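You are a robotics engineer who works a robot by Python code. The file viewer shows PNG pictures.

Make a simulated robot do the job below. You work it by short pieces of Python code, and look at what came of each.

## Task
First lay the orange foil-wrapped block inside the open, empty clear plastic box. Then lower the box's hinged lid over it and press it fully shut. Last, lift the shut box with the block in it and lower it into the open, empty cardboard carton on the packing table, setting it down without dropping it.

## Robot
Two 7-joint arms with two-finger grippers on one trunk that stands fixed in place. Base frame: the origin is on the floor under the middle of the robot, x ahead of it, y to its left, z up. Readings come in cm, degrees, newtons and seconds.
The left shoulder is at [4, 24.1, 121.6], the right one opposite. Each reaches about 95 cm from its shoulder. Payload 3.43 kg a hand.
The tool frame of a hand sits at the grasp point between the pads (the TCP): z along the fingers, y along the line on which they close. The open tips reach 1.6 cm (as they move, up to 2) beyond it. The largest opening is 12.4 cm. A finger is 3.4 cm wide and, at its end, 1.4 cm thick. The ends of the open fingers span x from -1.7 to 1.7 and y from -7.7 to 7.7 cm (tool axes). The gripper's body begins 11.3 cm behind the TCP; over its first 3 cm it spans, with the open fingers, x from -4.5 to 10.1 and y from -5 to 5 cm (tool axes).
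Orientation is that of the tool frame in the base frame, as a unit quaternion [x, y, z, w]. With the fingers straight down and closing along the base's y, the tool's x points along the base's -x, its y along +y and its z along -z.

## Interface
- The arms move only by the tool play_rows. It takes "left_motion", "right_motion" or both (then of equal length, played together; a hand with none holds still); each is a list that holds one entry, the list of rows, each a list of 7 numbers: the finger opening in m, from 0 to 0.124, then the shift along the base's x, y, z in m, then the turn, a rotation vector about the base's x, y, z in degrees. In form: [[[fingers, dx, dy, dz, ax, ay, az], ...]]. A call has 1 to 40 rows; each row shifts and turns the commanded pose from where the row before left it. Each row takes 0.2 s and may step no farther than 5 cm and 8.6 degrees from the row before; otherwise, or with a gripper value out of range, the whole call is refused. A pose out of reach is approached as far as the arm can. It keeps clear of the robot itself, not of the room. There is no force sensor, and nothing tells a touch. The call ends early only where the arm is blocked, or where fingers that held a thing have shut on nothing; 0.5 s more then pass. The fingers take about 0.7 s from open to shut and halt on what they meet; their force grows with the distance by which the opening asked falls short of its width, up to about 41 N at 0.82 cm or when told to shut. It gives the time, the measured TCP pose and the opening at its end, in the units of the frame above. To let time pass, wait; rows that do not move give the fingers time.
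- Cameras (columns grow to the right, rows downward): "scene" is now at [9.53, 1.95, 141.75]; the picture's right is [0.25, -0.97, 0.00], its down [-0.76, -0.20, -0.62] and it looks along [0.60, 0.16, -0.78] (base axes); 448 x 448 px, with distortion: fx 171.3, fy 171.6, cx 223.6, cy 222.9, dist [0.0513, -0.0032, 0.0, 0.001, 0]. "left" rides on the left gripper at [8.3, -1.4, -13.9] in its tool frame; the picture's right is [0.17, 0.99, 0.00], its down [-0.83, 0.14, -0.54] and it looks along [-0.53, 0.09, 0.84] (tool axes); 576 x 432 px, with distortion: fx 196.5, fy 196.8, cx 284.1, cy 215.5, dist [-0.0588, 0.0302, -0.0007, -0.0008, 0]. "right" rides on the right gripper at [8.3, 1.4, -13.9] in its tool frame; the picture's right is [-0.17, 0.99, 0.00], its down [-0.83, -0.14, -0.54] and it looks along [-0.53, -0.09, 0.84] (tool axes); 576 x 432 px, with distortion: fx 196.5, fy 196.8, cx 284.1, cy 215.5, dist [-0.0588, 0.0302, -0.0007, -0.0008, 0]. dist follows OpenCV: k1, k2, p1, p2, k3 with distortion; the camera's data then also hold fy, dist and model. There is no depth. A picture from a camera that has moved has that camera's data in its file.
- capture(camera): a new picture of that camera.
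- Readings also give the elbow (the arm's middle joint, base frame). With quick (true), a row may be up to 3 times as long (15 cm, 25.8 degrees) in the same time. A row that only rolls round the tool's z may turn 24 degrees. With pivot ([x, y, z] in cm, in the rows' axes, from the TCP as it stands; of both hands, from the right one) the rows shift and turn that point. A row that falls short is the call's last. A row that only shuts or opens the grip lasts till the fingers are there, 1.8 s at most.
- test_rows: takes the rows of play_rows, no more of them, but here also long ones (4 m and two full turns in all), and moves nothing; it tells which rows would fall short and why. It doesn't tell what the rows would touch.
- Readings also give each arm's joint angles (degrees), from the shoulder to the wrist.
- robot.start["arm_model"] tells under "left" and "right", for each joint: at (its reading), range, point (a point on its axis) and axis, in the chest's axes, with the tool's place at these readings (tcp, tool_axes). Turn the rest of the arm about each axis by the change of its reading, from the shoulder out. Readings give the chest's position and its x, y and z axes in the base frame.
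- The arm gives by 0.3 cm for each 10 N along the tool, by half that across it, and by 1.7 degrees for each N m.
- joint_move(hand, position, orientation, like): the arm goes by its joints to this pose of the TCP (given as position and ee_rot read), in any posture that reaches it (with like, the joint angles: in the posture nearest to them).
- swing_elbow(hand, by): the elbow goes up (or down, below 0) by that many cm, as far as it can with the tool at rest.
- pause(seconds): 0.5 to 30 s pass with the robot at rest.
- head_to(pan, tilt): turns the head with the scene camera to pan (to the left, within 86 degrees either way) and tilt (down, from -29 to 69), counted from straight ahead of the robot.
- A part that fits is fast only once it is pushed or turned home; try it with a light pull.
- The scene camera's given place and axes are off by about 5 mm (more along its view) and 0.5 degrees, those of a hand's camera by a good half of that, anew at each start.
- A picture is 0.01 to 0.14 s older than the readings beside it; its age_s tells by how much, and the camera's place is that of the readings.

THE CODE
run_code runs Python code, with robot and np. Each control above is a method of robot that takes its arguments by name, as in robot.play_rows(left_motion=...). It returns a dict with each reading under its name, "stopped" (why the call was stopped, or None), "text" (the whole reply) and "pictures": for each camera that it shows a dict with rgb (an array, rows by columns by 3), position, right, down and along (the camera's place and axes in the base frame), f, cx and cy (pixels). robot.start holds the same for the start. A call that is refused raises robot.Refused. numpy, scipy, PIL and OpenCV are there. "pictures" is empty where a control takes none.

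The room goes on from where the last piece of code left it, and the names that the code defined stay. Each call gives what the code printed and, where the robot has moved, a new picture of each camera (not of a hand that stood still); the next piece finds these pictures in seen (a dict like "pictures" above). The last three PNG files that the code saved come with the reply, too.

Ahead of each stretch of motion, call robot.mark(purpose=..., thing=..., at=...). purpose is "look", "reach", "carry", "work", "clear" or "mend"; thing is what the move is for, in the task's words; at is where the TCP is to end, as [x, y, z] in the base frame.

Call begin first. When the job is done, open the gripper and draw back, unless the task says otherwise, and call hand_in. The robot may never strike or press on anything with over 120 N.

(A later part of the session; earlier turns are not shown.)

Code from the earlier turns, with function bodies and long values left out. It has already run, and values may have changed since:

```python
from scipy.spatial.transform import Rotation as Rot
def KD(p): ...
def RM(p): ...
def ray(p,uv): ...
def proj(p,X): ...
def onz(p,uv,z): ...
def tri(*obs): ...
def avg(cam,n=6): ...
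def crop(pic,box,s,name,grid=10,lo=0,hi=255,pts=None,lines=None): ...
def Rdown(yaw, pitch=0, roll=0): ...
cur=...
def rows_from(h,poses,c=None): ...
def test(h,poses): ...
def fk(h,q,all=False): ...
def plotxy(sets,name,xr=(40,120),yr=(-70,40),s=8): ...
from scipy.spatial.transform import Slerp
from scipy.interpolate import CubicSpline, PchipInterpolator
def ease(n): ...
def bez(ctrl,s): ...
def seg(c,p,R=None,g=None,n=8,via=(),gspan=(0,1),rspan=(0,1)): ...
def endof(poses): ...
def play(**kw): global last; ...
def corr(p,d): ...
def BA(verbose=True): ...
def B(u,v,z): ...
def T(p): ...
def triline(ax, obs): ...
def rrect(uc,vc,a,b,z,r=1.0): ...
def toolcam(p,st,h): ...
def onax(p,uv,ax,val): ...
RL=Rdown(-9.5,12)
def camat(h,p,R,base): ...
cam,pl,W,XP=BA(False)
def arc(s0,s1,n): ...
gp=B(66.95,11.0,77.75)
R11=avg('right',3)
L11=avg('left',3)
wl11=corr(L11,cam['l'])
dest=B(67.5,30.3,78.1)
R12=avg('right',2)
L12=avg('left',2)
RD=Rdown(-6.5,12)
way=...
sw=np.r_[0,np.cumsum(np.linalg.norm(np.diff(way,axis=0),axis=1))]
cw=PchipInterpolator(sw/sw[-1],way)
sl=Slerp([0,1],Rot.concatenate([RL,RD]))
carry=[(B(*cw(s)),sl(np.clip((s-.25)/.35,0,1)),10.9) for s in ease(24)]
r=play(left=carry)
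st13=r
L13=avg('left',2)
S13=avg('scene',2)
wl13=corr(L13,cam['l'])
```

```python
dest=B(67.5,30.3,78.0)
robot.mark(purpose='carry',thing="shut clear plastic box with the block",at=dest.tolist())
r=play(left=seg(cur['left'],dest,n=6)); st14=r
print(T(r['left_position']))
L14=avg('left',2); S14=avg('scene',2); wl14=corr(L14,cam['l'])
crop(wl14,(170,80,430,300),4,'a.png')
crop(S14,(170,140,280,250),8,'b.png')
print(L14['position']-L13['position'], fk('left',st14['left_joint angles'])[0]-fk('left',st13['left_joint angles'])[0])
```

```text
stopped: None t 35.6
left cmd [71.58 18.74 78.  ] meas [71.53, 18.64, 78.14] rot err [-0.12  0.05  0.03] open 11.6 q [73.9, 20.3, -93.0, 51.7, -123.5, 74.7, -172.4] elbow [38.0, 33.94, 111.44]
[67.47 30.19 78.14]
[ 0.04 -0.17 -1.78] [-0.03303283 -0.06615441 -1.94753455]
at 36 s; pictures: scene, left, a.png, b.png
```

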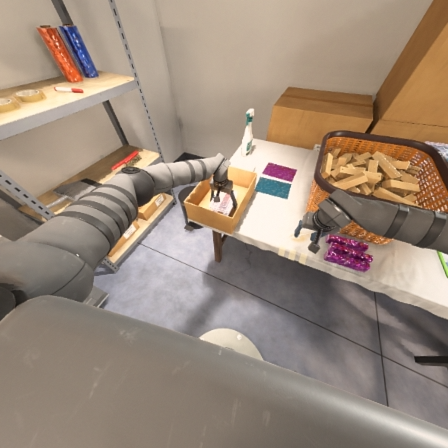

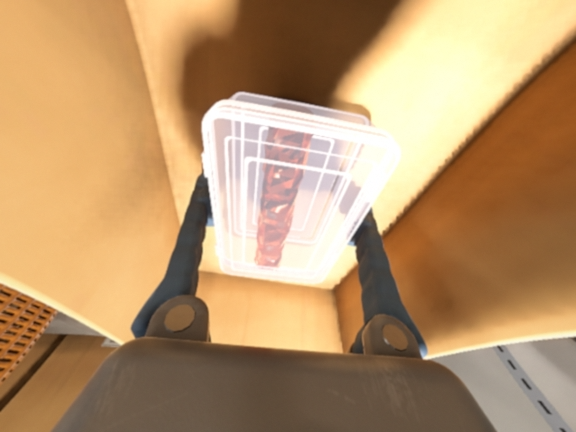

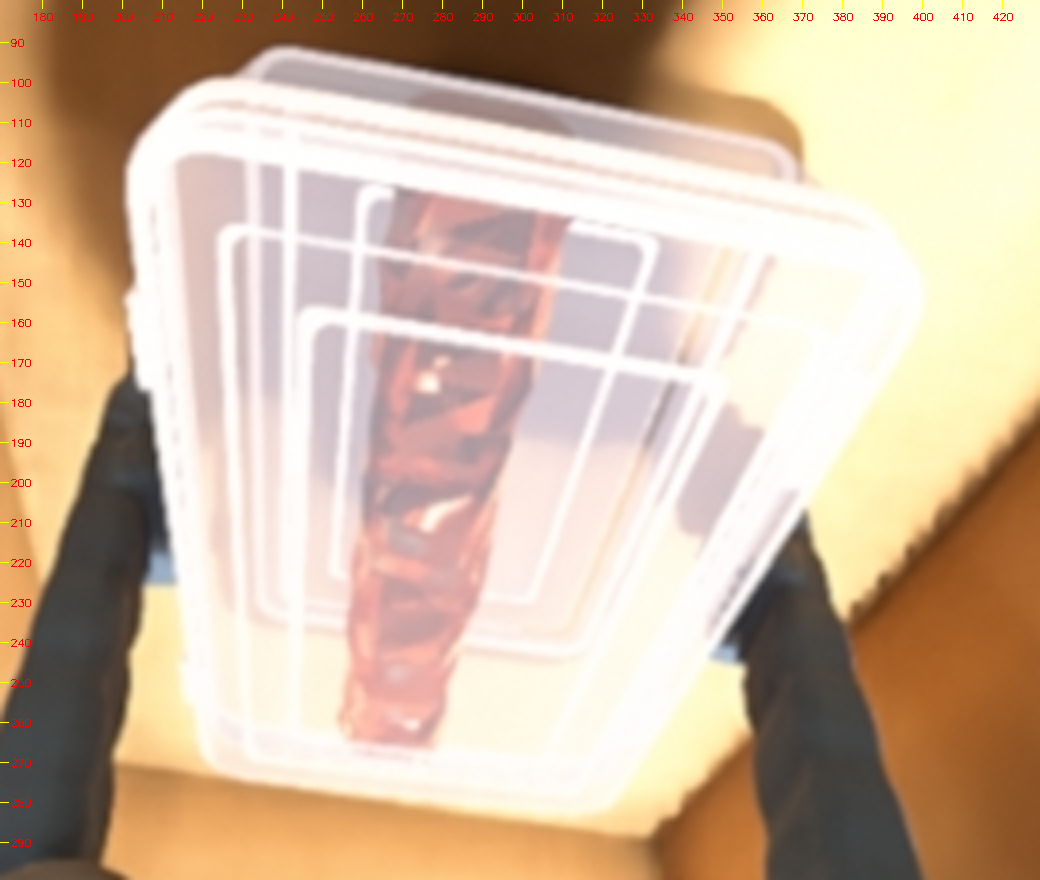

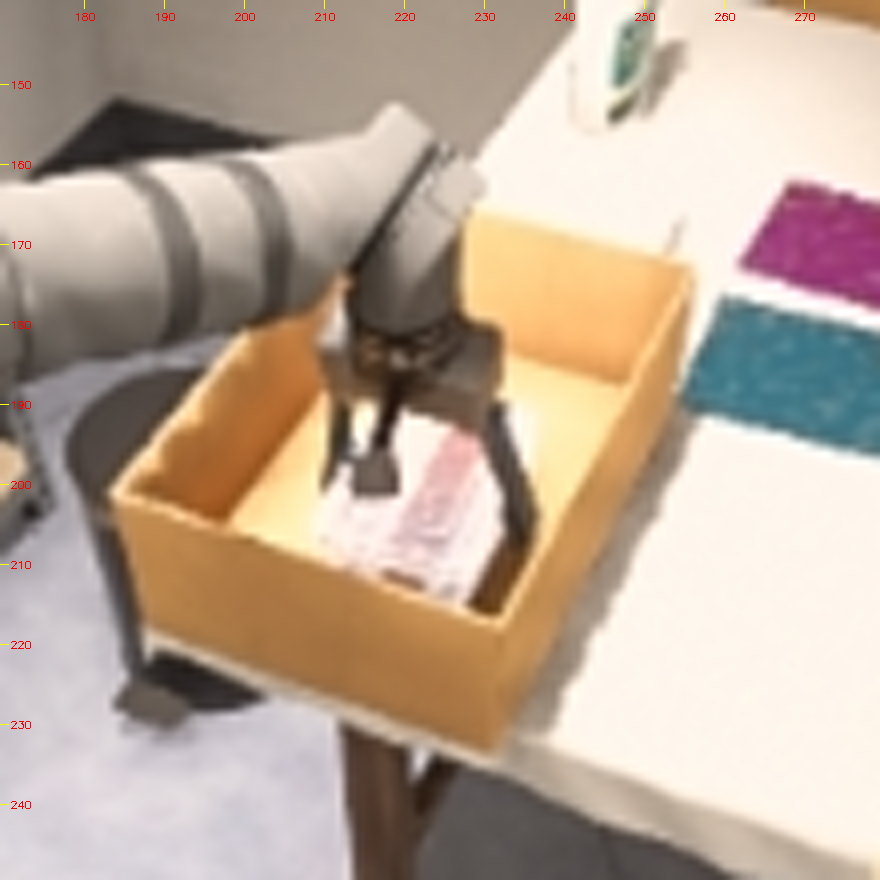

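```python
dest=B(67.5,30.3,77.72)
robot.mark(purpose='carry',thing="shut clear plastic box with the block",at=dest.tolist())
r=play(left=seg(cur['left'],dest,n=2)); st15=r
L15=avg('left',2)
print(L15['position']-L14['position'], fk('left',st15['left_joint angles'])[0]-fk('left',st14['left_joint angles'])[0])
```

```text
stopped: None t 36.3
left cmd [71.58 18.74 77.72] meas [71.56, 18.66, 78.12] rot err [ 0.11 -0.08 -0.06] open 11.6 q [73.9, 20.1, -93.1, 51.5, -123.5, 74.7, -172.5] elbow [37.97, 33.82, 111.47]
[ 0.03 -0.01 -0.02] [ 0.00937072 -0.08462613 -0.05376626]
at 36 s; pictures: scene
```

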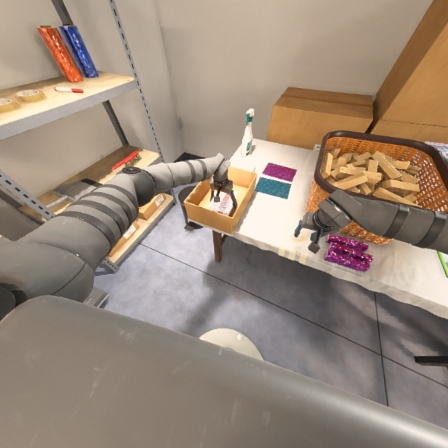

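```python
out=B(61.5,30.3,99)
ps=[(B(67.5,30.25,78.05),RD,12.4),(B(67.5,30.25,78.05),RD,12.4)]
way=np.array([(67.5,30.25,78.05),(67.5,30.25,82),(67.2,30.25,87),(65.3,30.3,93.5),(61.5,30.3,99)])
sw=np.r_[0,np.cumsum(np.linalg.norm(np.diff(way,axis=0),axis=1))]; cw=PchipInterpolator(sw/sw[-1],way)
up=[(B(*cw(s)),RD,12.4) for s in ease(13)]
test('left',ps+up)
robot.mark(purpose='clear',thing="shut clear plastic box with the block",at=out.tolist())
r=play(left=ps)
if r['left_opening']>12.25: r=play(left=up)
L16=avg('left',3); S16=avg('scene',3); wl16=corr(L16,cam['l'])
crop(wl16,(210,70,380,230),6,'a.png')
crop(S16,(170,140,310,250),7,'b.png')
```

```text
every row is in reach
stopped: None t 36.9
left cmd [71.57 18.69 78.05] meas [71.55, 18.65, 78.09] rot err [ 0.11 -0.08 -0.06] open 12.41 q [74.0, 20.1, -93.1, 51.5, -123.5, 74.7, -172.4] elbow [37.97, 33.82, 111.47]
stopped: None t 39.8
left cmd [65.66 19.73 99.  ] meas [65.6, 19.59, 99.19] rot err [ 0.1  -0.19 -0.06] open 12.41 q [95.3, 34.8, -95.9, 82.5, -121.7, 94.2, -166.5] elbow [35.63, 42.48, 124.36]
at 40 s; pictures: scene, left, a.png, b.png
```

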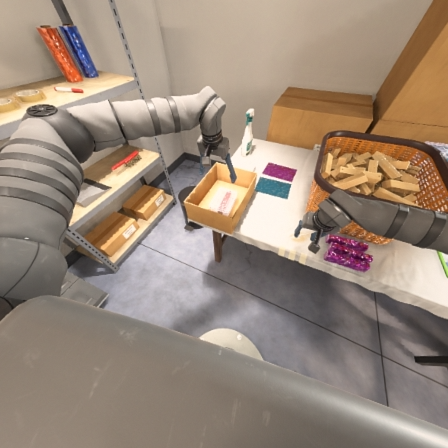

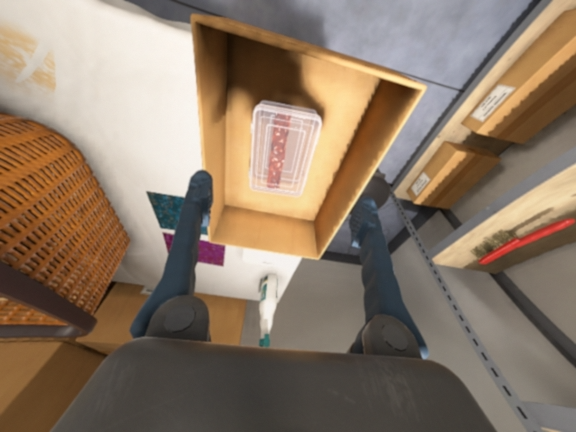

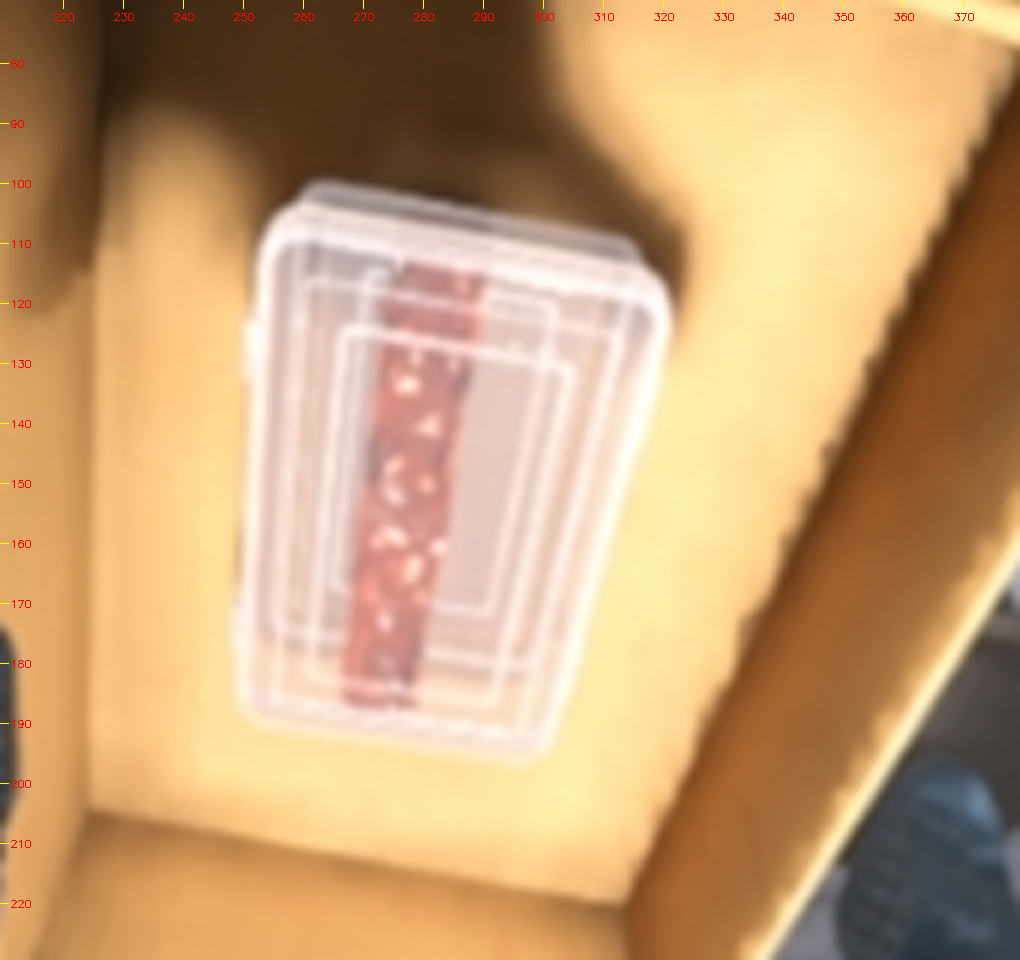

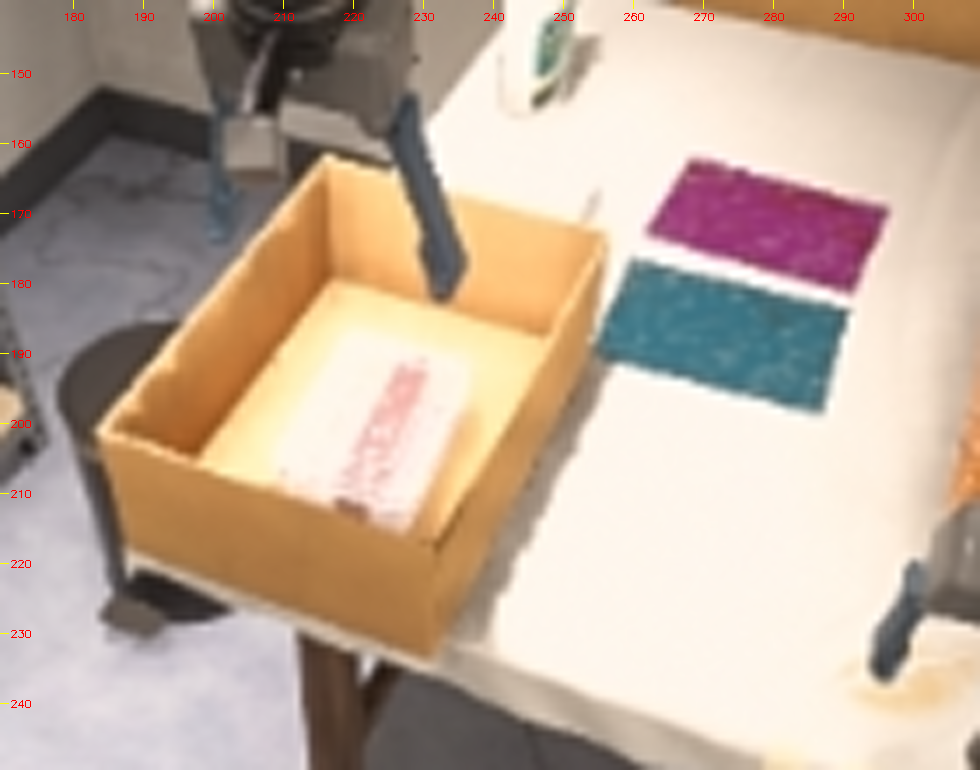

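```python
for n,a,b in(('C',(245.5,157.5),(267,124.3)),('B',(349,174.5),(304.5,130.7)),('botNR',(260,126.5),(271.3,114.5)),('botNL',(333,139.5),(302,120.5))):
    X,e=tri((wl14,a),(wl16,b)); print(n,T(X),e)
C=onz(wl14,(245.5,157.5),80.55); Bq=onz(wl14,(349,174.5),80.55)
print('shut predicts',proj(wl16,[C,Bq]).round(1),'ajar predicts',proj(wl16,[C+B(0,.2,1.15),Bq+B(0,.17,.3)]).round(1))
```

```text
C [61.92 26.89 81.43] [[-0.0, -0.0], [0.0, 0.0]]
B [61.87 32.59 80.8 ] [[1.2, -1.1], [-0.4, 0.5]]
botNR [61.24 27.2  78.92] [[-0.0, -0.0], [0.0, 0.0]]
botNL [62.08 32.43 75.86] [[0.5, -0.8], [-0.2, 0.4]]
shut predicts [[266.3 125.4]
 [304.2 132. ]] ajar predicts [[266.9 128.6]
 [305.3 133.1]]
at 40 s; pictures: none, as the robot has not moved
```

Request:
hand_in()

```text
Handed in.
```

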